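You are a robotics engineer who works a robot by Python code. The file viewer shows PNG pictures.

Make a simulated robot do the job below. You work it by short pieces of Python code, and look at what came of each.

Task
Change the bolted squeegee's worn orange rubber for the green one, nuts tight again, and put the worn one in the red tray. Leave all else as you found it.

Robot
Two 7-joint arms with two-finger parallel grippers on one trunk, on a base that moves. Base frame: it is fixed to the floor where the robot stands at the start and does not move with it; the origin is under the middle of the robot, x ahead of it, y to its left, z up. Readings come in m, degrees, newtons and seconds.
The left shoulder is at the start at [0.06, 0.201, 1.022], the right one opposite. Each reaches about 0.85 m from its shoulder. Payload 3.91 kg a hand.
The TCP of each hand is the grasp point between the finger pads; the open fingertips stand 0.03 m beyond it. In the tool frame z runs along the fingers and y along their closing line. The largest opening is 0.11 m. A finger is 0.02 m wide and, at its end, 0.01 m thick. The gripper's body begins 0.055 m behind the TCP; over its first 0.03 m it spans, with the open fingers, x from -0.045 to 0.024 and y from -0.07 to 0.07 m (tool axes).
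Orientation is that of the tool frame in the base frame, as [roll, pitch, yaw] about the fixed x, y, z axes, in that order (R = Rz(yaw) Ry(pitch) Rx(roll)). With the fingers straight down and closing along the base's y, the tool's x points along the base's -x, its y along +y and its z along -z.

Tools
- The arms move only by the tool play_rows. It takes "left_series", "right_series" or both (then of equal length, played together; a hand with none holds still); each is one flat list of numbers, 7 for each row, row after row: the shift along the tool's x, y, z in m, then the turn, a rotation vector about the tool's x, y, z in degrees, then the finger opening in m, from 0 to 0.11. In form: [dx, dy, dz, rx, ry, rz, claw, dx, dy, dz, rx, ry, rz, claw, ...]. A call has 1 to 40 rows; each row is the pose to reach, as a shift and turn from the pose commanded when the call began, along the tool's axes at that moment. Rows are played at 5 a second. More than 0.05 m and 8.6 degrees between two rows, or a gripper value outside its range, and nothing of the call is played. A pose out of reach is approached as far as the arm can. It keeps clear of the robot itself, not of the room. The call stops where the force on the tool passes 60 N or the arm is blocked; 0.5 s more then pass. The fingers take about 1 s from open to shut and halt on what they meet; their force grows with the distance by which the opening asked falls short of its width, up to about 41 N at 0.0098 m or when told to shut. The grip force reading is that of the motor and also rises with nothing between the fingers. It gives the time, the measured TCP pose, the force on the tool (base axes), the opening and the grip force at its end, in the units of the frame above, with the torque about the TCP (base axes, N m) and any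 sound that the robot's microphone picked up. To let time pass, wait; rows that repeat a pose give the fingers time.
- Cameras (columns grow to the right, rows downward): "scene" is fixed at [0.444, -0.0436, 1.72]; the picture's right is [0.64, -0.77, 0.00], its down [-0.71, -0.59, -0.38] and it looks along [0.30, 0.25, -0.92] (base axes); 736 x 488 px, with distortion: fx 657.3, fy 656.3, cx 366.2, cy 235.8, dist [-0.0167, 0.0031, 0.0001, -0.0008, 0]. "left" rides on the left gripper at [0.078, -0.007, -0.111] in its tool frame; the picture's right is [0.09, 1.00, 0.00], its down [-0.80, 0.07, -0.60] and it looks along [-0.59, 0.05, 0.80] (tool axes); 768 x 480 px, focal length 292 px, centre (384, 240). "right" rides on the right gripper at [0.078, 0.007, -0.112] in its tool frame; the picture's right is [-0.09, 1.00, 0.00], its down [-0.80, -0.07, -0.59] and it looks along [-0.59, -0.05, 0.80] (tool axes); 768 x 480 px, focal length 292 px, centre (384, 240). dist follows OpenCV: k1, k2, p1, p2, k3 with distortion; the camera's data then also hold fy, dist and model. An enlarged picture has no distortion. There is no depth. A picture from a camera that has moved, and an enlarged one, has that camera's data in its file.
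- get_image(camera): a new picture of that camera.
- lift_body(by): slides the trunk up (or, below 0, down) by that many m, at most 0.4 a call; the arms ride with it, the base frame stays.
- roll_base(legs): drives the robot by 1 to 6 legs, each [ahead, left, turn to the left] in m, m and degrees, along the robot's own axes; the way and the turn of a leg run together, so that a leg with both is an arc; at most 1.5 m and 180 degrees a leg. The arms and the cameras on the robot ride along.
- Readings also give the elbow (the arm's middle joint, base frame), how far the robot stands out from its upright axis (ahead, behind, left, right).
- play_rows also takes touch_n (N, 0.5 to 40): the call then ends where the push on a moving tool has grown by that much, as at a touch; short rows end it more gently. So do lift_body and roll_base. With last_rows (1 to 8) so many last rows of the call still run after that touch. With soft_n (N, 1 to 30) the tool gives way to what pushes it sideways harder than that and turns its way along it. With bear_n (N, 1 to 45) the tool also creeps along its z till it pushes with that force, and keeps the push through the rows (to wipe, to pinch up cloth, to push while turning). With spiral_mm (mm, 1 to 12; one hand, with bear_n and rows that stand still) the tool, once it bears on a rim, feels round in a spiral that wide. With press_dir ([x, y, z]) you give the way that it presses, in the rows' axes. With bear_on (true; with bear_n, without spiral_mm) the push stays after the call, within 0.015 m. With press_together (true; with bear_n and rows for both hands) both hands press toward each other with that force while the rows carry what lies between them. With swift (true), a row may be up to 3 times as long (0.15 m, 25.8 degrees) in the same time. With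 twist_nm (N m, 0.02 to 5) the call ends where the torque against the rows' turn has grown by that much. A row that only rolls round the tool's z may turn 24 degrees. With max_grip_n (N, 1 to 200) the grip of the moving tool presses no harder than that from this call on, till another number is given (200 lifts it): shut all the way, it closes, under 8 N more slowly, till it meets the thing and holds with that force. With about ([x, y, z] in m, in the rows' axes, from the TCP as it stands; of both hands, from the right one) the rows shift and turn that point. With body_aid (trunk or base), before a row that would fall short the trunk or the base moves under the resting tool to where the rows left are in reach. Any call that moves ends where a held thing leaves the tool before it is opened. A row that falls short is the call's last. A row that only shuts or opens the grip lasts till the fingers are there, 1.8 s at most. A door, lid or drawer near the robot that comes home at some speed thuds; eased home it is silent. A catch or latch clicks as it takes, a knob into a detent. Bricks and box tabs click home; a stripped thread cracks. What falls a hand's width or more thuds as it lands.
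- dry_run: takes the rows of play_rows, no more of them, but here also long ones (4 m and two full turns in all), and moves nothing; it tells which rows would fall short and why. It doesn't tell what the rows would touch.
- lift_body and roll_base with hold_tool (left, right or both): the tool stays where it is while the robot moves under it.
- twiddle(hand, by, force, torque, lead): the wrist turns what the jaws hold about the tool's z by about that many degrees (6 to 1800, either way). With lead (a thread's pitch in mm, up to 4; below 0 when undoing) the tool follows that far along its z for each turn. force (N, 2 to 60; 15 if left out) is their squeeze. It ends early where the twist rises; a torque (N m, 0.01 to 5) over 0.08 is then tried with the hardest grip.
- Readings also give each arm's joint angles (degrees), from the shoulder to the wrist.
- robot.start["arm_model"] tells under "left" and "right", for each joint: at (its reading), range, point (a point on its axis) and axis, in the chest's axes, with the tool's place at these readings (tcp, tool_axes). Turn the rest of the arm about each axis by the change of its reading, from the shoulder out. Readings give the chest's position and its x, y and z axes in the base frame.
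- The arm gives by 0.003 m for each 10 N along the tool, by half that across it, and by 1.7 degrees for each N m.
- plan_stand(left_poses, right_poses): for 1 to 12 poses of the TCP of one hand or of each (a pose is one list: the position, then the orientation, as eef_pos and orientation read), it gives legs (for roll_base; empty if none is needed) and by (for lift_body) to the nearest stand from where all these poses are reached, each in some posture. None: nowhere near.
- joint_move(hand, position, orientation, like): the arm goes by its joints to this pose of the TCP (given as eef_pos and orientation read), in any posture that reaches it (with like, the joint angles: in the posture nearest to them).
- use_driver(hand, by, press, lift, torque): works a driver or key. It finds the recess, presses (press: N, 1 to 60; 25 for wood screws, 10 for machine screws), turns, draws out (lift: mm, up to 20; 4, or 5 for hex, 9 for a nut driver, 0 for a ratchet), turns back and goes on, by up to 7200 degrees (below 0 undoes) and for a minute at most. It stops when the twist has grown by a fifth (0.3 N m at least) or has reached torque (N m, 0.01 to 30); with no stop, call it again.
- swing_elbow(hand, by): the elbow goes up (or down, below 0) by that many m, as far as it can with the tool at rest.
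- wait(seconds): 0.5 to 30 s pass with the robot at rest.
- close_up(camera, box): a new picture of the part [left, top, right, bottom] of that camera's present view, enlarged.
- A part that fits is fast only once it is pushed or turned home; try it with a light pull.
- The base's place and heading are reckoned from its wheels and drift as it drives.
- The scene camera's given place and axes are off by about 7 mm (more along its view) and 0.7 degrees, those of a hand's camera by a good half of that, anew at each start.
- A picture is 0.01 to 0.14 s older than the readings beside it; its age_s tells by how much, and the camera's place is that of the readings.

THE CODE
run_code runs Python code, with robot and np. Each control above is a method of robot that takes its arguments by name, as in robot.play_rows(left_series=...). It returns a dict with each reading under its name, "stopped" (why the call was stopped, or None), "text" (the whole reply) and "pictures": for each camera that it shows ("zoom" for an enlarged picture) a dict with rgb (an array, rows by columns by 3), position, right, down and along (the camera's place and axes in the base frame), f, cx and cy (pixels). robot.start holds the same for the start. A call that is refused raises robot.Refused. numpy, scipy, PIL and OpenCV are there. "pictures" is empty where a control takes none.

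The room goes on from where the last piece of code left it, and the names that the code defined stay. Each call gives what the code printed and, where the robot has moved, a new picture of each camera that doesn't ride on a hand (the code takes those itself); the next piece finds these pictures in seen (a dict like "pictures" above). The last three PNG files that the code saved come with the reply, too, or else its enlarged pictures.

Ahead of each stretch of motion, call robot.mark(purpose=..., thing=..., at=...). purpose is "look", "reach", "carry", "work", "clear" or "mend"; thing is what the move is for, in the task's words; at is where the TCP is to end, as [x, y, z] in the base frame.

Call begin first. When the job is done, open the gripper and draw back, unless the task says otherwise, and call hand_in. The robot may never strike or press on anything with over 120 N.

Request:
begin()

```text
The code runs in /workdir/runs/start0.
t: 0.0
left_eef_pos: [0.4739, 0.3177, 1.1104]
left_orientation: [179.9, -0.1, 180.0]
left_force: [0.5, -0.7, 0.1]
left_torque: [0.0, 0.0, 0.02]
left_finger_gap: 0.1101
left_grip_force: 0.0
left_joint angles: [0.6, 17.0, -0.7, 74.3, -19.9, 88.3, -0.7]
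left_elbow: [0.1553, 0.3114, 1.3252]
right_eef_pos: [0.4433, -0.0412, 1.0473]
right_orientation: [-180.0, 0.1, -179.9]
right_force: [0.4, 0.1, 0.5]
right_torque: [0.0, -0.01, 0.0]
right_finger_gap: 0.1099
right_grip_force: 0.1
right_joint angles: [-28.3, 28.9, 3.9, 86.4, -19.4, 76.5, 38.4]
right_elbow: [0.2075, -0.2295, 1.325]
trunk travel left (down, up): [-0.466, 0.124]
robot x, y, heading: [-0.0014, 0.0007, 0.1]
stands out: [0.518, 0.287, 0.388, 0.3]
chest position: [0.0026, -0.0, 1.0217]
chest axes: [[1.0, 0.0, -0.0018], [0.0, 1.0, -0.0006], [0.0018, 0.0006, 1.0]]
at 0 s; pictures: scene
```

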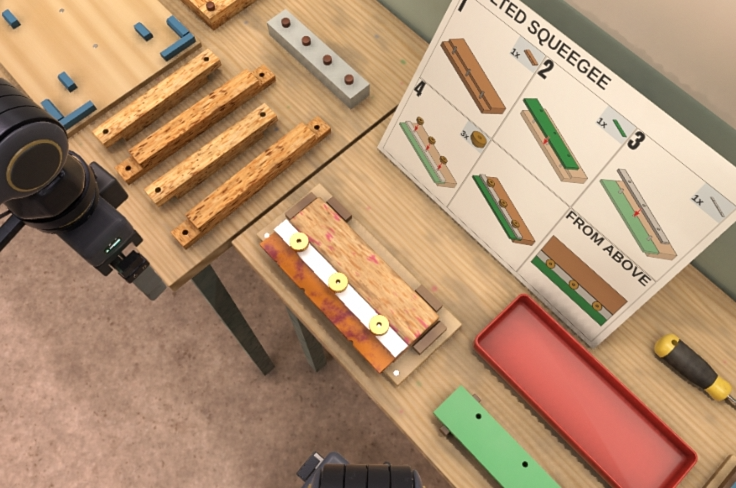

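```python
from PIL import Image
import json
print(robot.start.keys())
for k,v in robot.start.items():
    if k not in('pictures','text'): print(k,v)
def save(p,name): Image.fromarray(np.asarray(p['rgb']).astype('uint8')).save(name)
for c in ['left','right']:
    r=robot.get_image(camera=c); p=r['pictures'][c]; save(p,c+'0.png'); print({k:v for k,v in p.items() if k!='rgb'})
r=robot.close_up(camera='scene',box=[370,0,736,350]); save(r['pictures']['zoom'],'sheet.png'); print({k:v for k,v in r['pictures']['zoom'].items() if k!='rgb'}); print(r['text'])
```

```text
dict_keys(['stopped', 'text', 't', 'left_eef_pos', 'left_orientation', 'left_force', 'left_torque', 'left_finger_gap', 'left_grip_force', 'left_joint angles', 'left_elbow', 'right_eef_pos', 'right_orientation', 'right_force', 'right_torque', 'right_finger_gap', 'right_grip_force', 'right_joint angles', 'right_elbow', 'trunk travel left (down, up)', 'robot x, y, heading', 'stands out', 'chest position', 'chest axes', 'pictures', 'arm_model'])
stopped None
t 0.0
left_eef_pos [0.4739, 0.3177, 1.1104]
left_orientation [179.9, -0.1, 180.0]
left_force [0.5, -0.7, 0.1]
left_torque [0.0, 0.0, 0.02]
left_finger_gap 0.1101
left_grip_force 0.0
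left_joint angles [0.6, 17.0, -0.7, 74.3, -19.9, 88.3, -0.7]
left_elbow [0.1553, 0.3114, 1.3252]
right_eef_pos [0.4433, -0.0412, 1.0473]
right_orientation [-180.0, 0.1, -179.9]
right_force [0.4, 0.1, 0.5]
right_torque [0.0, -0.01, 0.0]
right_finger_gap 0.1099
right_grip_force 0.1
right_joint angles [-28.3, 28.9, 3.9, 86.4, -19.4, 76.5, 38.4]
right_elbow [0.2075, -0.2295, 1.325]
trunk travel left (down, up) [-0.466, 0.124]
robot x, y, heading [-0.0014, 0.0007, 0.1]
stands out [0.518, 0.287, 0.388, 0.3]
chest position [0.0026, -0.0, 1.0217]
chest axes [[1.0, 0.0, -0.0018], [0.0, 1.0, -0.0006], [0.0018, 0.0006, 1.0]]
arm_model {'left': {'at': [0.58, 17.05, -0.7, 74.25, -19.85, 88.3, -0.73], 'range': [[-129.0, 129.0], [-84.0, 118.0], [-147.0, 147.0], [2.0, 152.0], [-164.0, 164.0], [-115.0, 115.0], [-172.0, 172.0]], 'point': [[0.0584, 0.1457, -0.1508], [0.0581, 0.2008, 0.0005], [0.0877, 0.2343, 0.0915], [0.1567, 0.3123, 0.3039], [0.2565, 0.3136, 0.3012], [0.4685, 0.3164, 0.2955], [0.4687, 0.3164, 0.2255]], 'axis': [[-0.0017, 0.3423, 0.9396], [-0.0095, 0.9395, -0.3423], [-0.2915, -0.3301, -0.8978], [-0.0212, 0.9406, -0.3389], [-0.9996, -0.0128, 0.027], [-0.0128, 0.9999, 0.0006], [-0.0027, -0.0007, 1.0]], 'slides': [False, False, False, False, False, False, False], 'tcp': [0.4691, 0.3165, 0.0905], 'tool_axes': [[-1.0, -0.0001, -0.0027], [-0.0001, 1.0, 0.0007], [0.0027, 0.0007, -1.0]]}, 'right': {'at': [-28.31, 28.9, 3.9, 86.37, -19.4, 76.5, 38.42], 'range': [[-129.0, 129.0], [-84.0, 118.0], [-147.0, 147.0], [2.0, 152.0], [-164.0, 164.0], [-115.0, 115.0], [-172.0, 172.0]], 'point': [[0.0584, -0.1468, -0.1509], [0.0581, -0.202, 0.0002], [0.1011, -0.2107, 0.0916], [0.2014, -0.2309, 0.305], [0.2775, -0.1706, 0.2819], [0.4393, -0.0424, 0.2329], [0.4395, -0.0424, 0.1629]], 'axis': [[0.0017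, 0.3435, -0.9392], [-0.4748, 0.8268, 0.3015], [0.4238, -0.0855, 0.9017], [-0.5261, 0.7871, 0.3219], [0.7626, 0.6042, -0.231], [-0.6213, 0.7836, -0.0014], [0.0028, 0.0005, -1.0]], 'slides': [False, False, False, False, False, False, False], 'tcp': [0.4399, -0.0423, 0.0279], 'tool_axes': [[-1.0, 0.0002, -0.0028], [0.0002, 1.0, 0.0005], [0.0028, 0.0005, -1.0]]}}
{'position': array([0.3938, 0.3098, 1.223 ]), 'right': array([-8.850e-02,  9.961e-01,  4.000e-04]), 'down': array([0.8011, 0.0709, 0.5943]), 'along': array([ 0.5919,  0.0529, -0.8043]), 'f': 291.7, 'cx': 384.0, 'cy': 240.0, 'age_s': 0.037}
{'position': array([ 0.3651, -0.0345,  1.1586]), 'right': array([ 8.90e-02,  9.96e-01, -3.00e-04]), 'down': array([ 0.8009, -0.0714,  0.5946]), 'along': array([ 0.5922, -0.0531, -0.8041]), 'f': 291.7, 'cx': 384.0, 'cy': 240.0, 'age_s': 0.047}
{'position': array([ 0.444 , -0.0436,  1.72  ]), 'right': array([ 0.6382, -0.7699,  0.    ]), 'down': array([-0.7105, -0.589 , -0.3849]), 'along': array([ 0.2964,  0.2457, -0.9229]), 'f': 905.3, 'cx': 202.4, 'cy': 327.7, 'age_s': 0.083}
1.38 times; it has an f, cx and cy of its own
at 0 s; pictures: left0.png, right0.png, sheet.png
```

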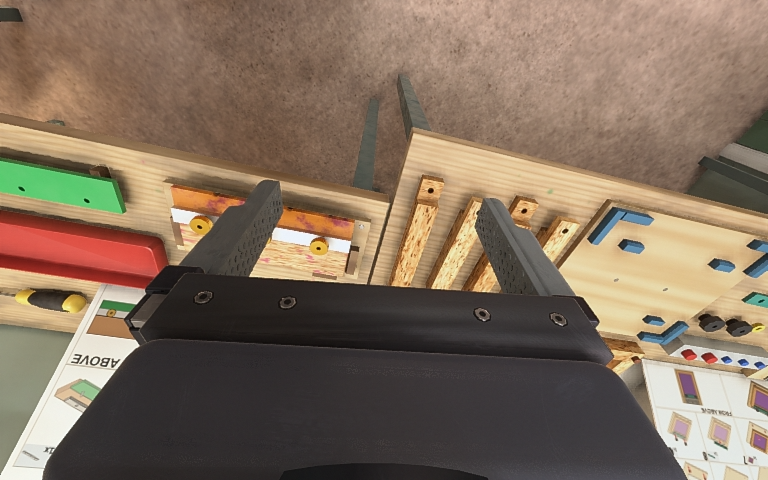

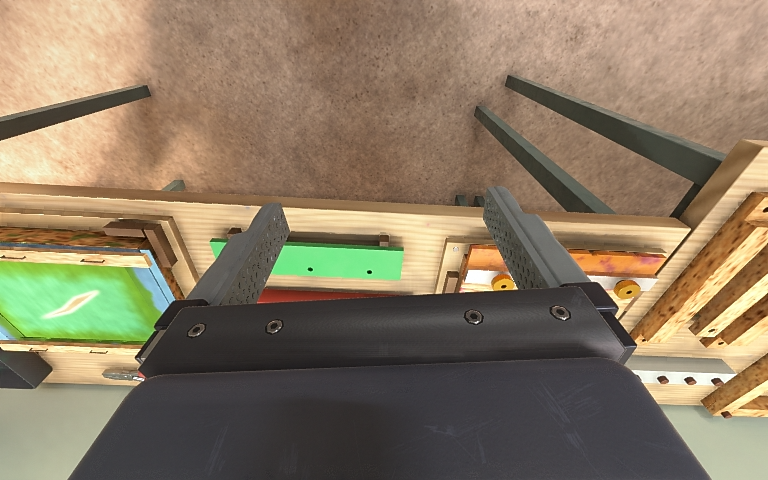

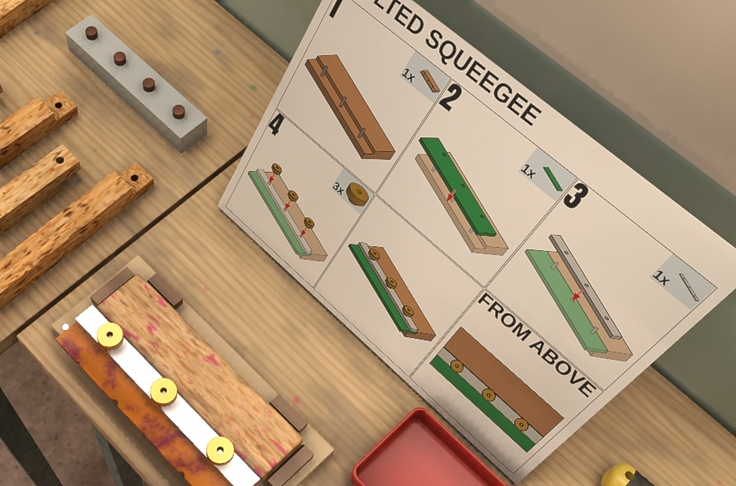

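```python
Z={}
def zoom(cam,box,name):
    r=robot.close_up(camera=cam,box=box); p=r['pictures']['zoom']; Z[name]=p; save(p,name+'.png'); return p
zoom('scene',[230,170,480,400],'sq0')
zoom('scene',[410,280,736,488],'tray0')
zoom('scene',[385,10,565,200],'sheet1')
```

```text
at 0 s; pictures: sq0.png, tray0.png, sheet1.png
```

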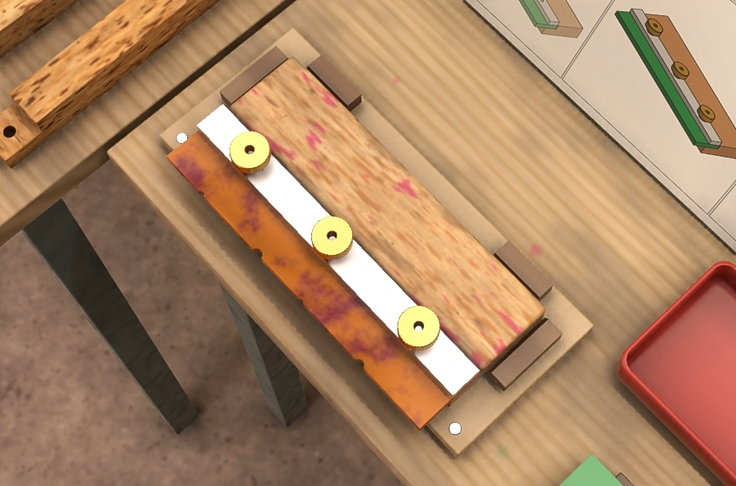

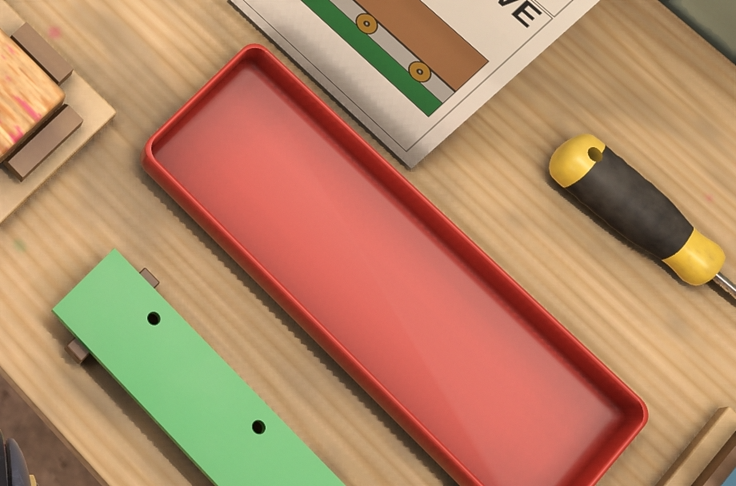

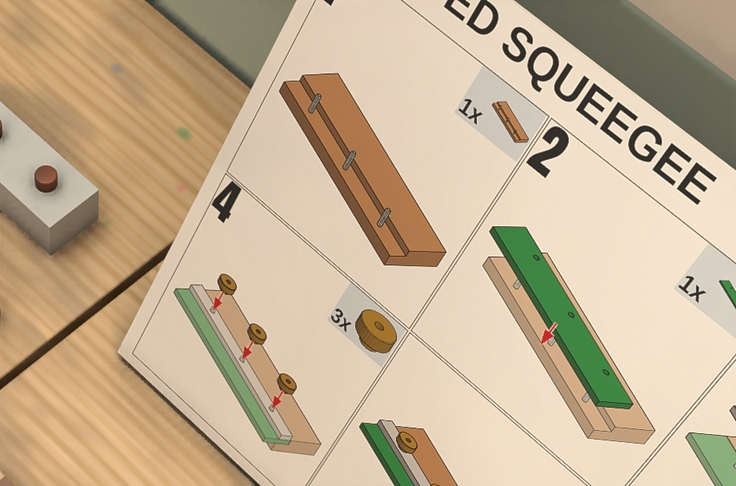

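```python
zoom('scene',[460,80,700,330],'sheet2')
zoom('right',[190,200,430,320],'r_green0')
zoom('right',[430,200,700,330],'r_sq0')
```

```text
at 0 s; pictures: sheet2.png, r_green0.png, r_sq0.png
```

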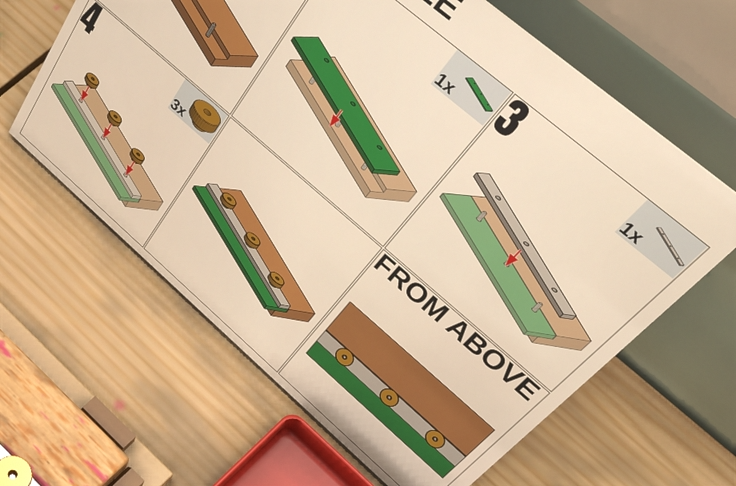

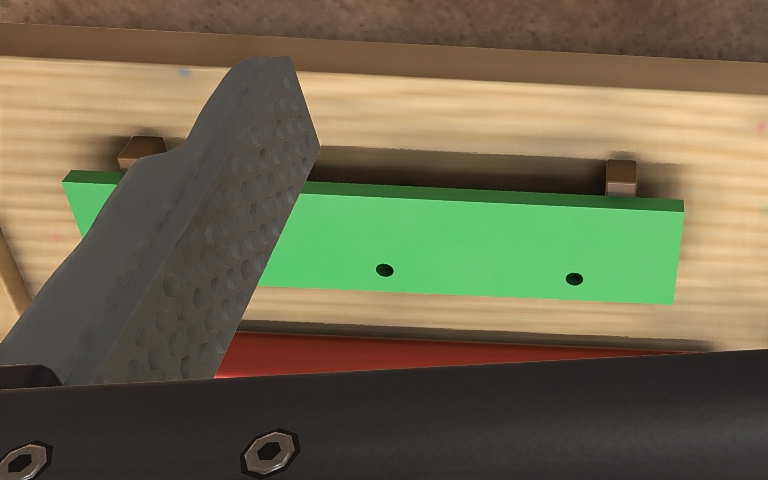

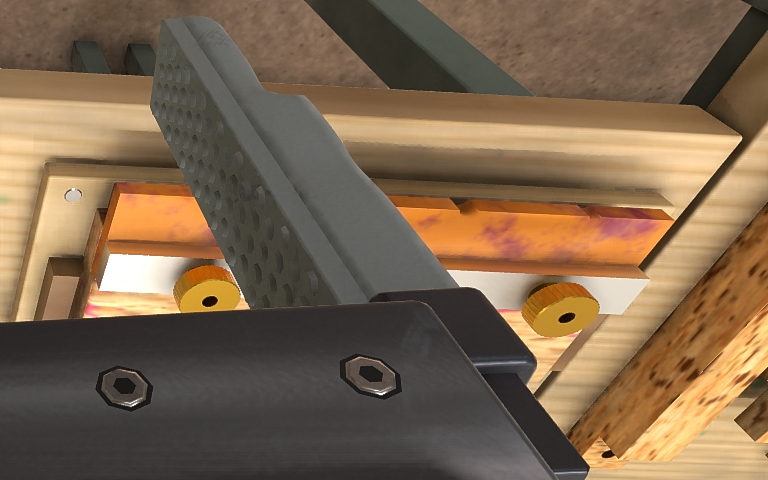

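```python
zoom('left',[150,160,390,310],'l_sq0')
zoom('left',[0,130,200,300],'l_green0')
zoom('scene',[250,190,370,290],'sq0a')
```

```text
at 0 s; pictures: l_sq0.png, l_green0.png, sq0a.png
```

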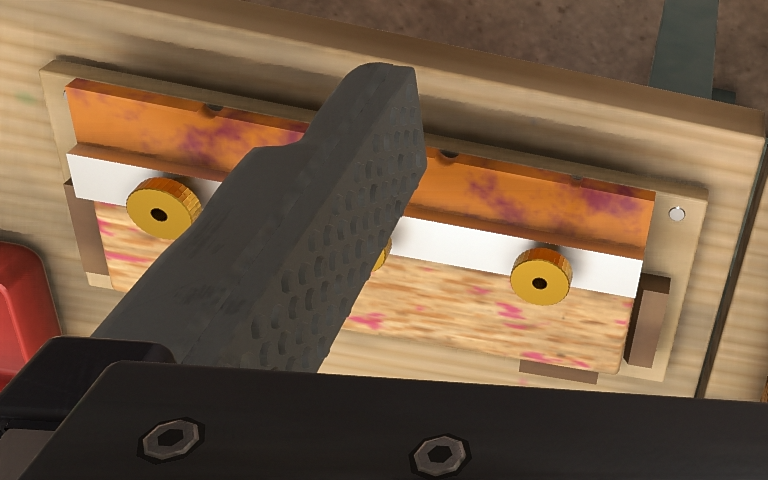

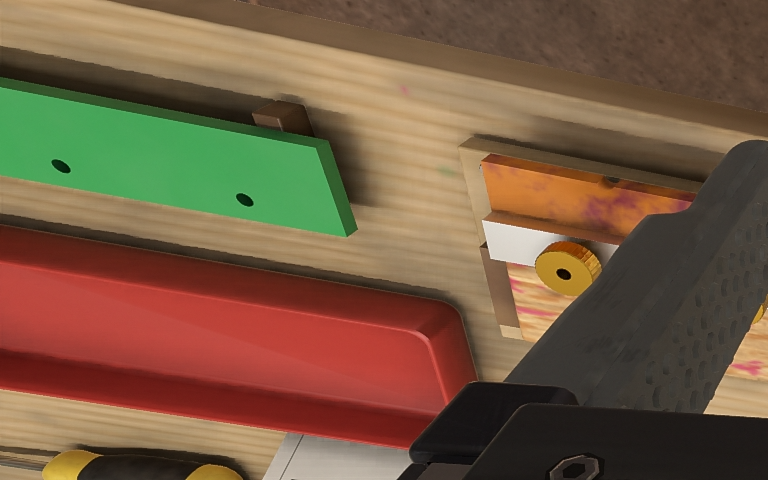

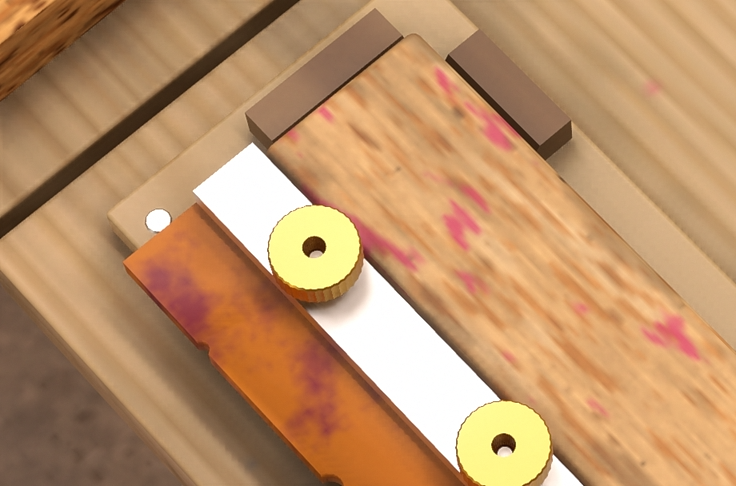

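```python
np.set_printoptions(precision=4,suppress=True,linewidth=160)
def ray(p,u,v):
    d=np.array(p['along'])+np.array(p['right'])*(u-p['cx'])/p['f']+np.array(p['down'])*(v-p['cy'])/p['f']
    return np.array(p['position'],float),d/np.linalg.norm(d)
def tri(obs):
    A=np.zeros((3,3));b=np.zeros(3);R=[]
    for n,u,v in obs:
        o,d=ray(Z[n],u,v);M=np.eye(3)-np.outer(d,d);A+=M;b+=M@o;R.append((o,M))
    x=np.linalg.solve(A,b)
    return x,np.array([np.linalg.norm(M@(x-o)) for o,M in R])
def onz(n,u,v,z):
    o,d=ray(Z[n] if isinstance(n,str) else n,u,v);return o+d*(z-o[2])/d[2]
def proj(p,x):
    p=Z[p] if isinstance(p,str) else p
    d=np.array(x)-p['position'];w=d@p['along']
    return np.array([p['cx']+p['f']*(d@p['right'])/w,p['cy']+p['f']*(d@p['down'])/w])
P={'A':[('sq0',250,149),('l_sq0',539.5,283),('r_sq0',567,317.5)],
'C':[('sq0',418.5,326),('l_sq0',159,214),('r_sq0',209,301)],
'G1':[('tray0',153.5,318.5),('l_green0',245,200),('r_green0',574,279)],
'G2':[('tray0',258.5,427),('l_green0',61,166),('r_green0',384.5,270)],
'screwR':[('sq0',455,428.5),('r_sq0',72.5,196)],
'screwL':[('sq0',181.5,138),('l_sq0',677,214)],
'orangeL':[('sq0',167,155),('l_sq0',655,202),('r_sq0',673,220)],
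'orangeR':[('sq0',421,427),('l_sq0',66,87),('r_sq0',119,194)],
'stripLf':[('sq0',197,126),('l_sq0',642,260),('r_sq0',648,279)],
'stripLb':[('sq0',223,104),('l_sq0',636,297),('r_sq0',624,314)],
'stripRf':[('sq0',453,396),('l_sq0',67,153),('r_sq0',105,253)],
'stripRb':[('sq0',479,371),('l_sq0',76,197),('r_sq0',99,292)],
'greenLf':[('tray0',52,311),('l_green0',316,148),('r_green0',684,212)],
'greenLb':[('tray0',115,248),('l_green0',346,237),('r_green0',673,304)],
'tablecorner':[('sq0',108,152),('l_sq0',765,137),('r_sq0',741,136)],
}
for k,o in P.items():
    print(k,*tri(o), tri(o[1:])[0] if len(o)>2 else '')
```

```text
A [0.6462 0.2388 0.9107] [0.0049 0.0041 0.005 ] [0.6519 0.2413 0.9078]
C [0.6257 0.0856 0.9082] [0.0053 0.004  0.0043] [0.63   0.0872 0.9064]
G1 [ 0.6212 -0.079   0.873 ] [0.006  0.0032 0.0044] [ 0.6237 -0.0767  0.873 ]
G2 [ 0.6113 -0.1571  0.8712] [0.0059 0.0024 0.0047] [ 0.6122 -0.1535  0.8728]
screwR [0.5919 0.0308 0.8809] [0.0014 0.0014] 
screwL [0.6323 0.2956 0.8655] [0.004 0.004] 
orangeL [0.615  0.2851 0.8881] [0.0056 0.0042 0.0055] [0.6212 0.2884 0.8842]
orangeR [0.5839 0.0494 0.8841] [0.0059 0.0038 0.0045] [0.5875 0.0513 0.8828]
stripLf [0.6406 0.2807 0.8965] [0.0055 0.0044 0.0058] [0.6475 0.284  0.8923]
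stripLb [0.6618 0.2785 0.8969] [0.0049 0.0043 0.0053] [0.668  0.2817 0.8936]
stripRf [0.6099 0.0449 0.8915] [0.0059 0.0042 0.0045] [0.6147 0.0462 0.8892]
stripRb [0.6308 0.0427 0.8936] [0.0059 0.0042 0.0046] [0.635  0.0445 0.892 ]
greenLf [ 0.5889 -0.0322  0.8737] [0.0069 0.0038 0.0048] [ 0.5923 -0.0299  0.873 ]
greenLb [ 0.6383 -0.0391  0.8738] [0.0057 0.0033 0.0043] [ 0.6407 -0.0369  0.8737]
tablecorner [0.5981 0.3308 0.855 ] [0.006  0.0045 0.0061] [0.6044 0.3352 0.8503]
at 0 s; pictures: none, as the robot has not moved
```

```python
zoom('scene',[345,305,468,387],'sq0c')
zoom('right',[430,225,558,305],'r_sq0c')
zoom('right',[570,235,698,315],'r_sq0a')
```

```text
at 0 s; pictures: sq0c.png, r_sq0c.png, r_sq0a.png
```

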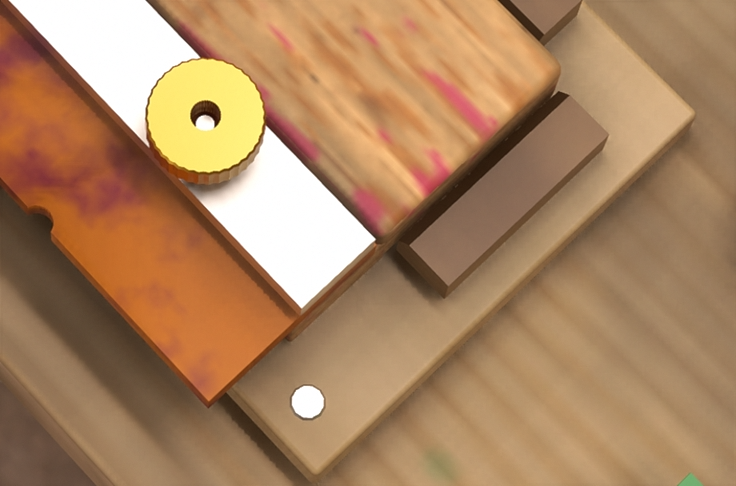

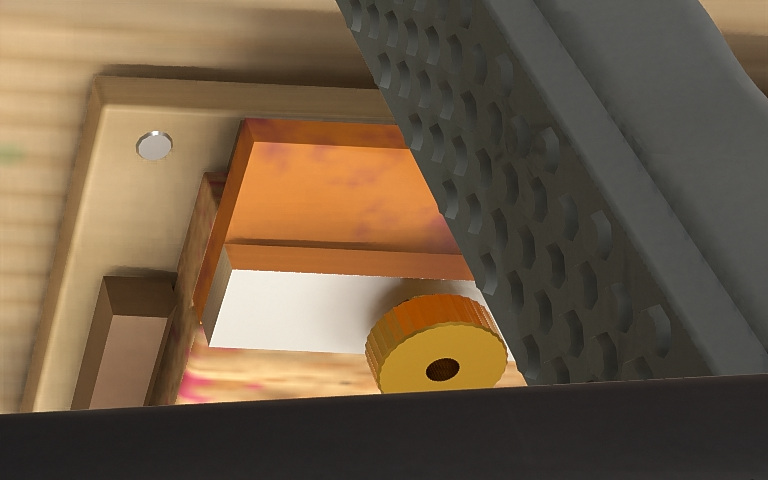

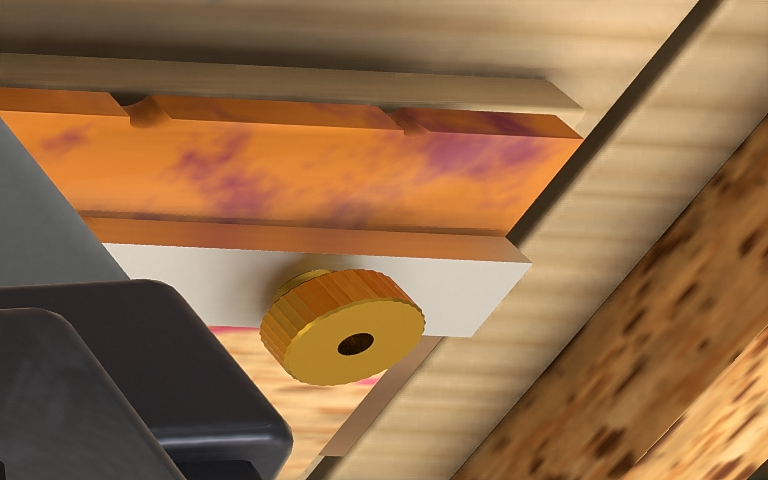

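```python
zoom('left',[270,205,398,285],'l_sq0a')
zoom('left',[140,172,268,252],'l_sq0c')
zoom('scene',[445,168,568,250],'sheet3')
```

```text
at 0 s; pictures: l_sq0a.png, l_sq0c.png, sheet3.png
```

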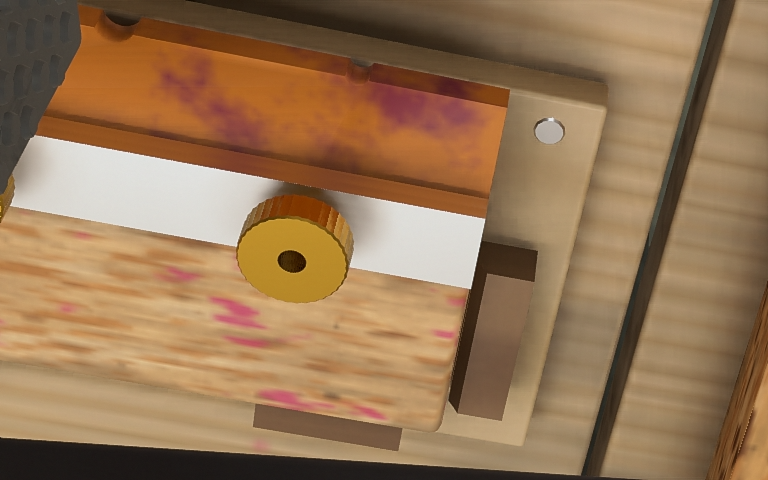

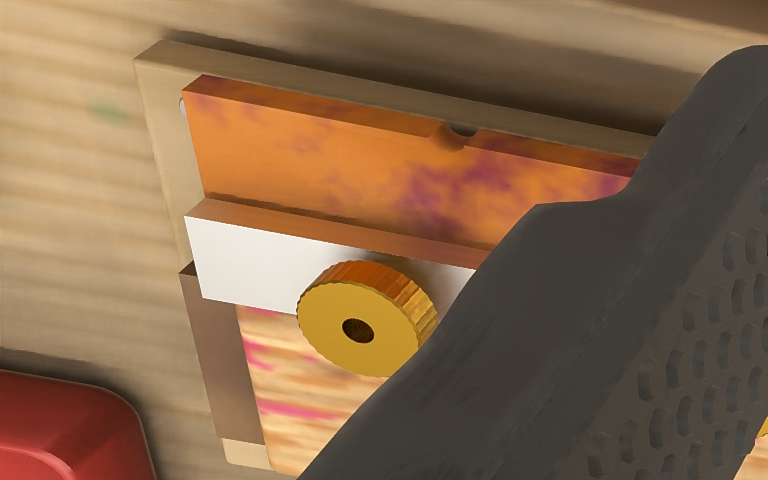

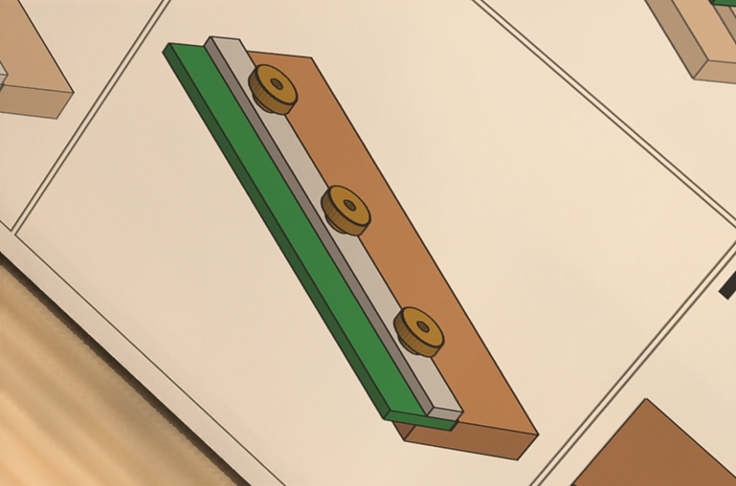

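```python
from scipy.spatial.transform import Rotation as Rot
from scipy.optimize import least_squares
CAM={n:('left' if n.startswith('l_') else 'right' if n.startswith('r_') else 'scene') for n in Z}
D={c:np.zeros(6) for c in ['scene','left','right']}
def campose(n,D_=None):
    D_=D_ or D; p=Z[n]; d=D_[CAM[n]]
    R=np.array([p['right'],p['down'],p['along']]).T
    return np.array(p['position'])+R@d[:3], R@Rot.from_rotvec(d[3:]).as_matrix()
def proj(n,x,D_=None):
    o,R=campose(n,D_);p=Z[n];c=(np.array(x)-o)@R
    return np.stack([p['cx']+p['f']*c[...,0]/c[...,2],p['cy']+p['f']*c[...,1]/c[...,2]],-1)
def ray(n,u,v):
    o,R=campose(n);p=Z[n];d=R@np.array([(u-p['cx'])/p['f'],(v-p['cy'])/p['f'],1]);return o,d/np.linalg.norm(d)
def tri(obs):
    A=np.zeros((3,3));b=np.zeros(3);R=[]
    for n,u,v in obs:
        o,d=ray(n,u,v);M=np.eye(3)-np.outer(d,d);A+=M;b+=M@o;R.append((o,M))
    x=np.linalg.solve(A,b)
    return x,np.array([np.linalg.norm(M@(x-o)) for o,M in R])
def onz(n,u,v,z):
    o,d=ray(n,u,v);return o+d*(z-o[2])/d[2]
def zoom(cam,box,name,show=True):
    r=robot.close_up(camera=cam,box=[int(round(b)) for b in box]); p=r['pictures']['zoom']; Z[name]=p; CAM[name]=cam
    if show: save(p,name+'.png')
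    return p
def pic(cam,name,show=True):
    p=robot.get_image(camera=cam)['pictures'][cam]; Z[name]=p; CAM[name]=cam
    if show: save(p,name+'.png')
    return p
P={'A':[('sq0a',314,246.5),('l_sq0a',291.5,261),('r_sq0a',355.5,343.5)],
'C':[('sq0c',205.5,115),('l_sq0c',358,330.5),('r_sq0c',442.5,369.5)],
'G1':[('tray0',153.5,318.5),('l_green0',245,200),('r_green0',574,279)],
'G2':[('tray0',258.5,427),('l_green0',61,166),('r_green0',384.5,270)],
'screwR':[('sq0c',307.5,402),('r_sq0c',154,146.5)],
'screwL':[('sq0a',158,220.5),('l_sq0a',549.5,132)],
'orangeL':[('sq0a',123.5,262),('l_sq0a',508,106),('r_sq0a',583,139)],
'orangeR':[('sq0c',208,403),('l_sq0c',182,90),('r_sq0c',254,142)],
'orangeLbot':[('l_sq0a',509.5,89),('r_sq0a',556,115)],
'orangeRbot':[('l_sq0c',203,74),('r_sq0c',245,119)],
'stripLf':[('sq0a',193,190),('l_sq0a',485,218),('r_sq0a',531,263)],
'stripLb':[('sq0a',253,142),('l_sq0a',472,289),('r_sq0a',471,337)],
'stripRf':[('sq0c',301.5,309),('l_sq0c',184.5,216),('r_sq0c',233,269)],
'stripRb':[('sq0c',375,240),('l_sq0c',202.5,297),('r_sq0c',209,347)],
'stripRfbot':[('l_sq0c',206,198),('r_sq0c',225,244)],
'stripLfbot':[('l_sq0a',488,199),('r_sq0a',505,236)],
'greenLf':[('tray0',52,311),('l_green0',316,148),('r_green0',684,212)],
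'greenLb':[('tray0',115,248),('l_green0',346,237),('r_green0',673,304)],
'blockRfo':[('sq0c',447,287),('r_sq0c',113,315)],
'blockRfi':[('sq0c',409,245),('r_sq0c',167,317)],
'blockLfo':[('sq0a',245,116),('l_sq0a',533,281)],
'blockLbo':[('sq0a',377,9),('l_sq0a',502,420)],
}
def ba(P,verbose=True):
    names=list(P);cams=list(D)
    x0=np.concatenate([D[c] for c in cams]+[tri(P[k])[0] for k in names])
    sig={'scene':[.004,.004,.007]+[np.radians(.4)]*3,'left':[.0023]*3+[np.radians(.25)]*3,'right':[.0023]*3+[np.radians(.25)]*3}
    def f(x):
        D_={c:x[6*i:6*i+6] for i,c in enumerate(cams)};r=[D_[c]/sig[c] for c in cams]
        for j,k in enumerate(names):
            X=x[6*len(cams)+3*j:][:3]
            for n,u,v in P[k]: r.append((proj(n,X,D_)-[u,v])/1.0)
        return np.concatenate(r)
    s=least_squares(f,x0,loss='soft_l1',x_scale=0.001)
    for i,c in enumerate(cams): D[c]=s.x[6*i:6*i+6]; print(c,D[c][:3],np.degrees(D[c][3:]))
    for k in names: print(k,*tri(P[k]))
ba(P)
print('B',onz('sq0a',503.5,444.5,tri(P['A'])[0][2]))
print('corner',tri([('sq0',108,152),('l_sq0',765,137),('r_sq0',741,136)]))
print('handle back L',tri([('sq0a',413,33),('l_sq0a',438,431)]))
print('sheet corner',tri([('tray0',411,166),('l_green0',290,428)]))
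```

```text
scene [ 0.0004 -0.0012  0.0066] [0.5206 0.1425 0.3584]
left [ 0.      0.0018 -0.0003] [-0.0306  0.0172 -0.0216]
right [-0.0005 -0.0022 -0.0002] [ 0.0517 -0.0142 -0.3259]
A [0.6522 0.2422 0.9061] [0.0003 0.0002 0.0001]
C [0.6305 0.0875 0.9054] [0.0001 0.0001 0.0001]
G1 [ 0.6248 -0.0775  0.8715] [0.0003 0.0001 0.0001]
G2 [ 0.6139 -0.155   0.8711] [0.0005 0.0003 0.0001]
screwR [0.6046 0.0369 0.8599] [0. 0.]
screwL [0.641  0.2984 0.8619] [0.0001 0.0001]
orangeL [0.6207 0.2891 0.8827] [0.0001 0.0002 0.0002]
orangeR [0.587  0.0513 0.8821] [0.0002 0.0001 0.0001]
orangeLbot [0.6203 0.2889 0.8756] [0. 0.]
orangeRbot [0.5872 0.0513 0.8743] [0.0001 0.0001]
stripLf [0.6474 0.2853 0.8909] [0.0003 0.0003 0.0001]
stripLb [0.6692 0.2824 0.8911] [0.0001 0.0001 0.0001]
stripRf [0.6139 0.0475 0.8901] [0.0001 0.0001 0.0002]
stripRb [0.6355 0.0444 0.8903] [0.0001 0.0001 0.0001]
stripRfbot [0.6139 0.0478 0.8823] [0. 0.]
stripLfbot [0.647  0.2852 0.8834] [0.0001 0.0001]
greenLf [ 0.5927 -0.0307  0.8716] [0.0005 0.0003 0.0001]
greenLb [ 0.6424 -0.0377  0.8716] [0.0005 0.0004 0.0003]
blockRfo [0.6412 0.0275 0.8732] [0.0001 0.0001]
blockRfi [0.6435 0.0397 0.8725] [0.0001 0.0001]
blockLfo [0.6786 0.2965 0.8745] [0.0002 0.0002]
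blockLbo [0.7293 0.29   0.8733] [0. 0.]
B [0.6415 0.165  0.9061]
corner (array([0.6049, 0.3362, 0.8471]), array([0.0004, 0.0003, 0.0003]))
handle back L (array([0.7273, 0.2734, 0.8814]), array([0.0001, 0.0001]))
sheet corner (array([ 0.7953, -0.1441,  0.8602]), array([0.0006, 0.0006]))
at 0 s; pictures: none, as the robot has not moved
```

```python
import cv2
zoom('scene',[0,0,736,488],'full0',False)
def ortho(n,z,x0,x1,y0,y1,res=0.001,name='ortho.png',grid=0.05):
    xs=np.arange(x1,x0,-res);ys=np.arange(y1,y0,-res)
    X,Y=np.meshgrid(xs,ys,indexing='ij');Pw=np.stack([X,Y,np.full_like(X,z)],-1)
    uv=proj(n,Pw).astype('float32')
    im=cv2.remap(np.asarray(Z[n]['rgb']).astype('uint8'),uv[...,0],uv[...,1],cv2.INTER_CUBIC).copy()
    for x in np.arange(np.ceil(x0/grid)*grid,x1,grid):
        r=int(round((x1-x)/res));cv2.line(im,(0,r),(im.shape[1],r),(0,0,255),1);cv2.putText(im,'%.2f'%x,(2,r-2),0,0.4,(255,255,255))
    for y in np.arange(np.ceil(y0/grid)*grid,y1,grid):
        c=int(round((y1-y)/res));cv2.line(im,(c,0),(c,im.shape[0]),(0,0,255),1);cv2.putText(im,'%.2f'%y,(c+2,im.shape[0]-4),0,0.4,(255,255,255))
    Image.fromarray(im).save(name)
ortho('full0',0.848,0.5,1.05,-0.45,0.55)
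a=np.radians(-8.0);U=np.array([np.cos(a),np.sin(a),0]);W=np.array([-np.sin(a),np.cos(a),0]);B0=np.array([0.6414,0.165,0])
def loc(x): x=np.array(x)-B0; return np.array([x@U,x@W,x[2]])
for k in P: print(k,loc(tri(P[k])[0]))
print('plate fr',loc(tri([('sq0c',316,473),('r_sq0c',103,107),('l_sq0c',134,60)])[0]))
print('plate br',loc(onz('sq0c',694,115,0.859)))
print('handle front bottom',loc(onz('r_sq0c',205,172,0.859)),loc(tri([('r_sq0c',205,172),('sq0c',290,341)])[0]))
print('table corner',loc([0.6049, 0.3362, 0.8471]))
print('tray rim', loc(tri([('tray0',146,152),('l_green0',427,335)])[0]))
for uv in [(250,45),(146,152),(646,413)]: print('tray',loc(onz('tray0',*uv,0.875)))
print('sheet',loc(onz('full0',378,150,0.855)),loc(onz('full0',595,350,0.855)))
```

```text
A [-0.      0.0779  0.9061]
C [ 0.     -0.0782  0.9054]
G1 [ 0.0173 -0.2424  0.8715]
G2 [ 0.0173 -0.3207  0.8711]
screwR [-0.0186 -0.132   0.8599]
screwL [-0.019   0.1321  0.8619]
orangeL [-0.0378  0.12    0.8827]
orangeR [-0.038  -0.1202  0.8821]
orangeLbot [-0.0381  0.1198  0.8756]
orangeRbot [-0.0379 -0.1201  0.8743]
stripLf [-0.0108  0.12    0.8909]
stripLb [0.0112 0.1202 0.8911]
stripRf [-0.0109 -0.1202  0.8901]
stripRb [ 0.011  -0.1202  0.8903]
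stripRfbot [-0.011  -0.1199  0.8823]
stripLfbot [-0.0111  0.1198  0.8834]
greenLf [-0.021  -0.2006  0.8716]
greenLb [ 0.0292 -0.2006  0.8716]
blockRfo [ 0.019  -0.1362  0.8732]
blockRfi [ 0.0196 -0.1238  0.8725]
blockLfo [0.0185 0.1354 0.8745]
blockLbo [0.0697 0.136  0.8733]
plate fr [-0.0279 -0.1446  0.859 ]
plate br [ 0.0908 -0.1444  0.859 ]
handle front bottom [-0.0115 -0.1192  0.859 ] [-0.0121 -0.1196  0.8599]
table corner [-0.06    0.1645  0.8471]
tray rim [ 0.0828 -0.1738  0.875 ]
tray [ 0.175  -0.1716  0.875 ]
tray [ 0.082  -0.1744  0.875 ]
tray [ 0.1766 -0.4578  0.875 ]
sheet [0.1953 0.1291 0.855 ] [ 0.1976 -0.2931  0.855 ]
at 0 s; pictures: ortho.png
```

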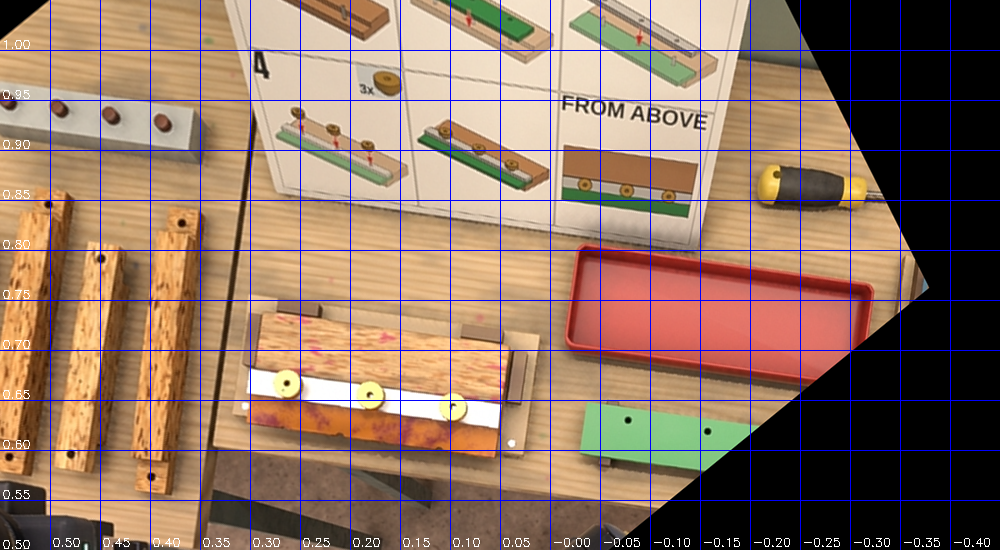

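```python
zoom('right',[150,185,342,315],'r_f0')
zoom('right',[450,175,642,305],'r_f1')
zoom('scene',[60,190,210,310],'s_f')
```

```text
at 0 s; pictures: r_f0.png, r_f1.png, s_f.png
```

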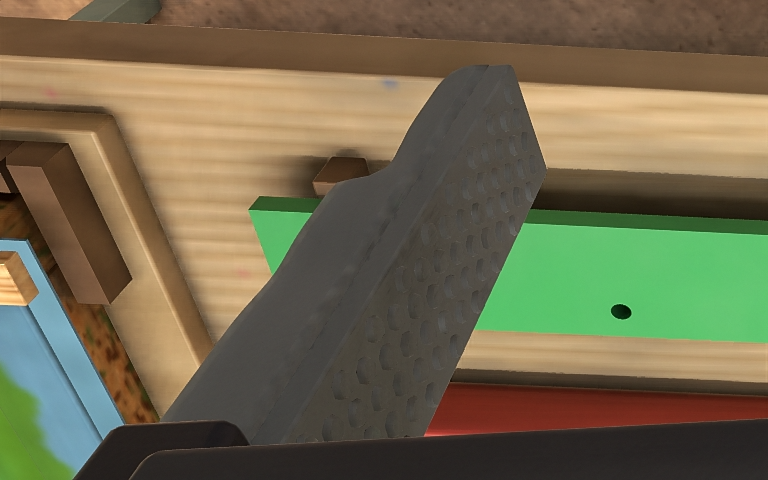

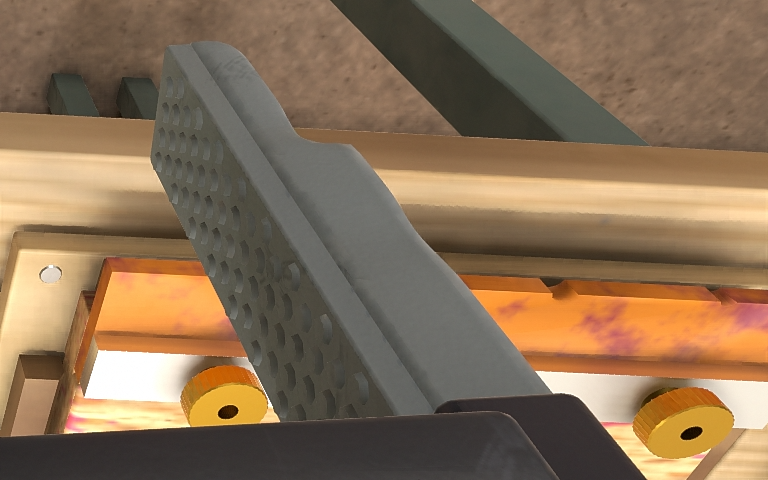

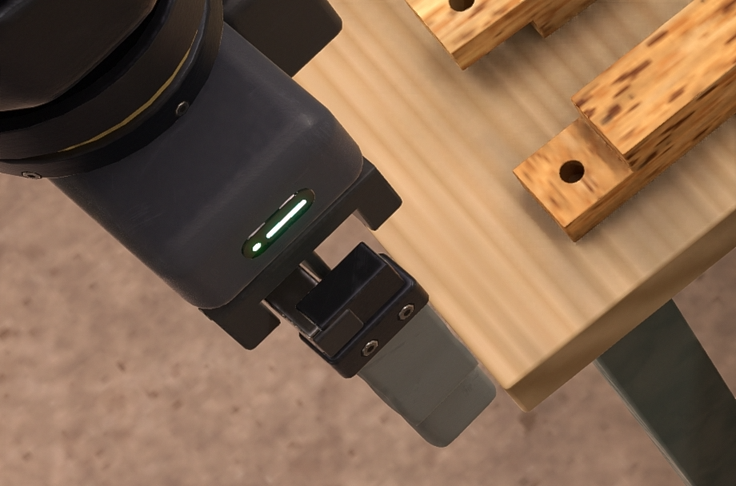

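```python
S=dict(robot.start)
def Rm(o): return Rot.from_euler('xyz',o,degrees=True).as_matrix()
def eul(R): return Rot.from_matrix(R).as_euler('xyz',degrees=True)
def pose(h,s=None):
    s=s or S; return np.array(s[h+'_eef_pos'],float),Rm(s[h+'_orientation'])
def toolplane(n,h,u,v,ax,val):
    p,R=pose(h);o,d=ray(n,u,v);o=R.T@(o-p);d=R.T@d;return o+d*(val-o[ax])/d[ax]
print('inner corners -y',toolplane('r_f0','right',512,66,1,-0.055),toolplane('r_f0','right',546,172,1,-0.055),toolplane('r_f0','right',425,435,1,-0.055),toolplane('r_f0','right',283,440,1,-0.055))
print('inner corners +y',toolplane('r_f1','right',167,46,1,0.055),toolplane('r_f1','right',151,160,1,0.055),toolplane('r_f1','right',280,420,1,0.055),toolplane('r_f1','right',397,415,1,0.055))
for uv in [(167,46),(215,41),(243,52),(298,138),(352,145),(410,225),(445,262),(550,393)]: print(uv,toolplane('r_f1','right',*uv,0,0.0105))
for uv in [(512,66),(470,66),(445,80),(390,168),(335,184),(272,275),(160,420)]: print(uv,toolplane('r_f0','right',*uv,0,0.0105))
ZUP=np.array([0,0,1.])
def wor(u,w,z): return B0+U*u+W*w+ZUP*z
def frame(z,y):
    z=np.array(z,float);z/=np.linalg.norm(z);y=np.array(y,float);y-=z*(y@z);y/=np.linalg.norm(y);return np.array([np.cross(y,z),y,z]).T
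def pl(p,R): return [float(x) for x in list(p)+list(eul(R))]
Rd=frame(-ZUP,W)
def Rside(pitch,s):
    t=np.radians(pitch);return frame(U*np.cos(t)-ZUP*np.sin(t),s*(U*np.sin(t)+ZUP*np.cos(t)))
L=[pl(wor(u,w,z),Rd) for u,z in[(0,0.9235),(0.12,0.88),(0.12,0.96)] for w in(-0.078,0.078)]
print(robot.plan_stand(left_poses=L)['text'])
for s in (1,-1):
    Rr=[pl(wor(-0.045,0,0.8785),Rside(0,s)),pl(wor(-0.09,0,0.8785),Rside(0,s)),pl(wor(0.09,-0.32,0.9),Rside(45,s)),pl(wor(0,-0.32,0.895),Rside(90,s)),pl(wor(-0.013,0,0.91),Rside(90,s))]
    print(s,Rside(0,s)[:,0],robot.plan_stand(left_poses=L,right_poses=Rr)['text'])
```

```text
inner corners -y [ 0.0094 -0.055   0.0254] [-0.0087 -0.055   0.0248] [-0.0089 -0.055  -0.0275] [ 0.0103 -0.055  -0.045 ]
inner corners +y [0.0056 0.055  0.0325] [-0.0142  0.055   0.0328] [-0.0147  0.055  -0.0225] [ 0.0053  0.055  -0.0413]
(167, 46) [0.0105 0.0518 0.023 ]
(215, 41) [0.0105 0.0583 0.0234]
(243, 52) [0.0105 0.0608 0.0197]
(298, 138) [ 0.0105  0.0598 -0.0023]
(352, 145) [ 0.0105  0.065  -0.0045]
(410, 225) [ 0.0105  0.0644 -0.0202]
(445, 262) [ 0.0105  0.0649 -0.0265]
(550, 393) [ 0.0105  0.0648 -0.0446]
(512, 66) [ 0.0105 -0.054   0.0233]
(470, 66) [ 0.0105 -0.0604  0.0243]
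(445, 80) [ 0.0105 -0.0628  0.0206]
(390, 168) [ 0.0105 -0.0622 -0.0011]
(335, 184) [ 0.0105 -0.068  -0.0039]
(272, 275) [ 0.0105 -0.0676 -0.021 ]
(160, 420) [ 0.0105 -0.0683 -0.0418]
legs: [[0.225, 0.0, 0.0]]
by: 0.0
1 [ 0.1392  0.9903 -0.    ] legs: [[0.225, 0.225, 0.0], [0.0, 0.0, -30.0]]
by: -0.1
-1 [-0.1392 -0.9903  0.    ] legs: [[0.225, 0.225, 0.0], [0.0, 0.0, -30.0]]
by: -0.1
at 0 s; pictures: scene
```

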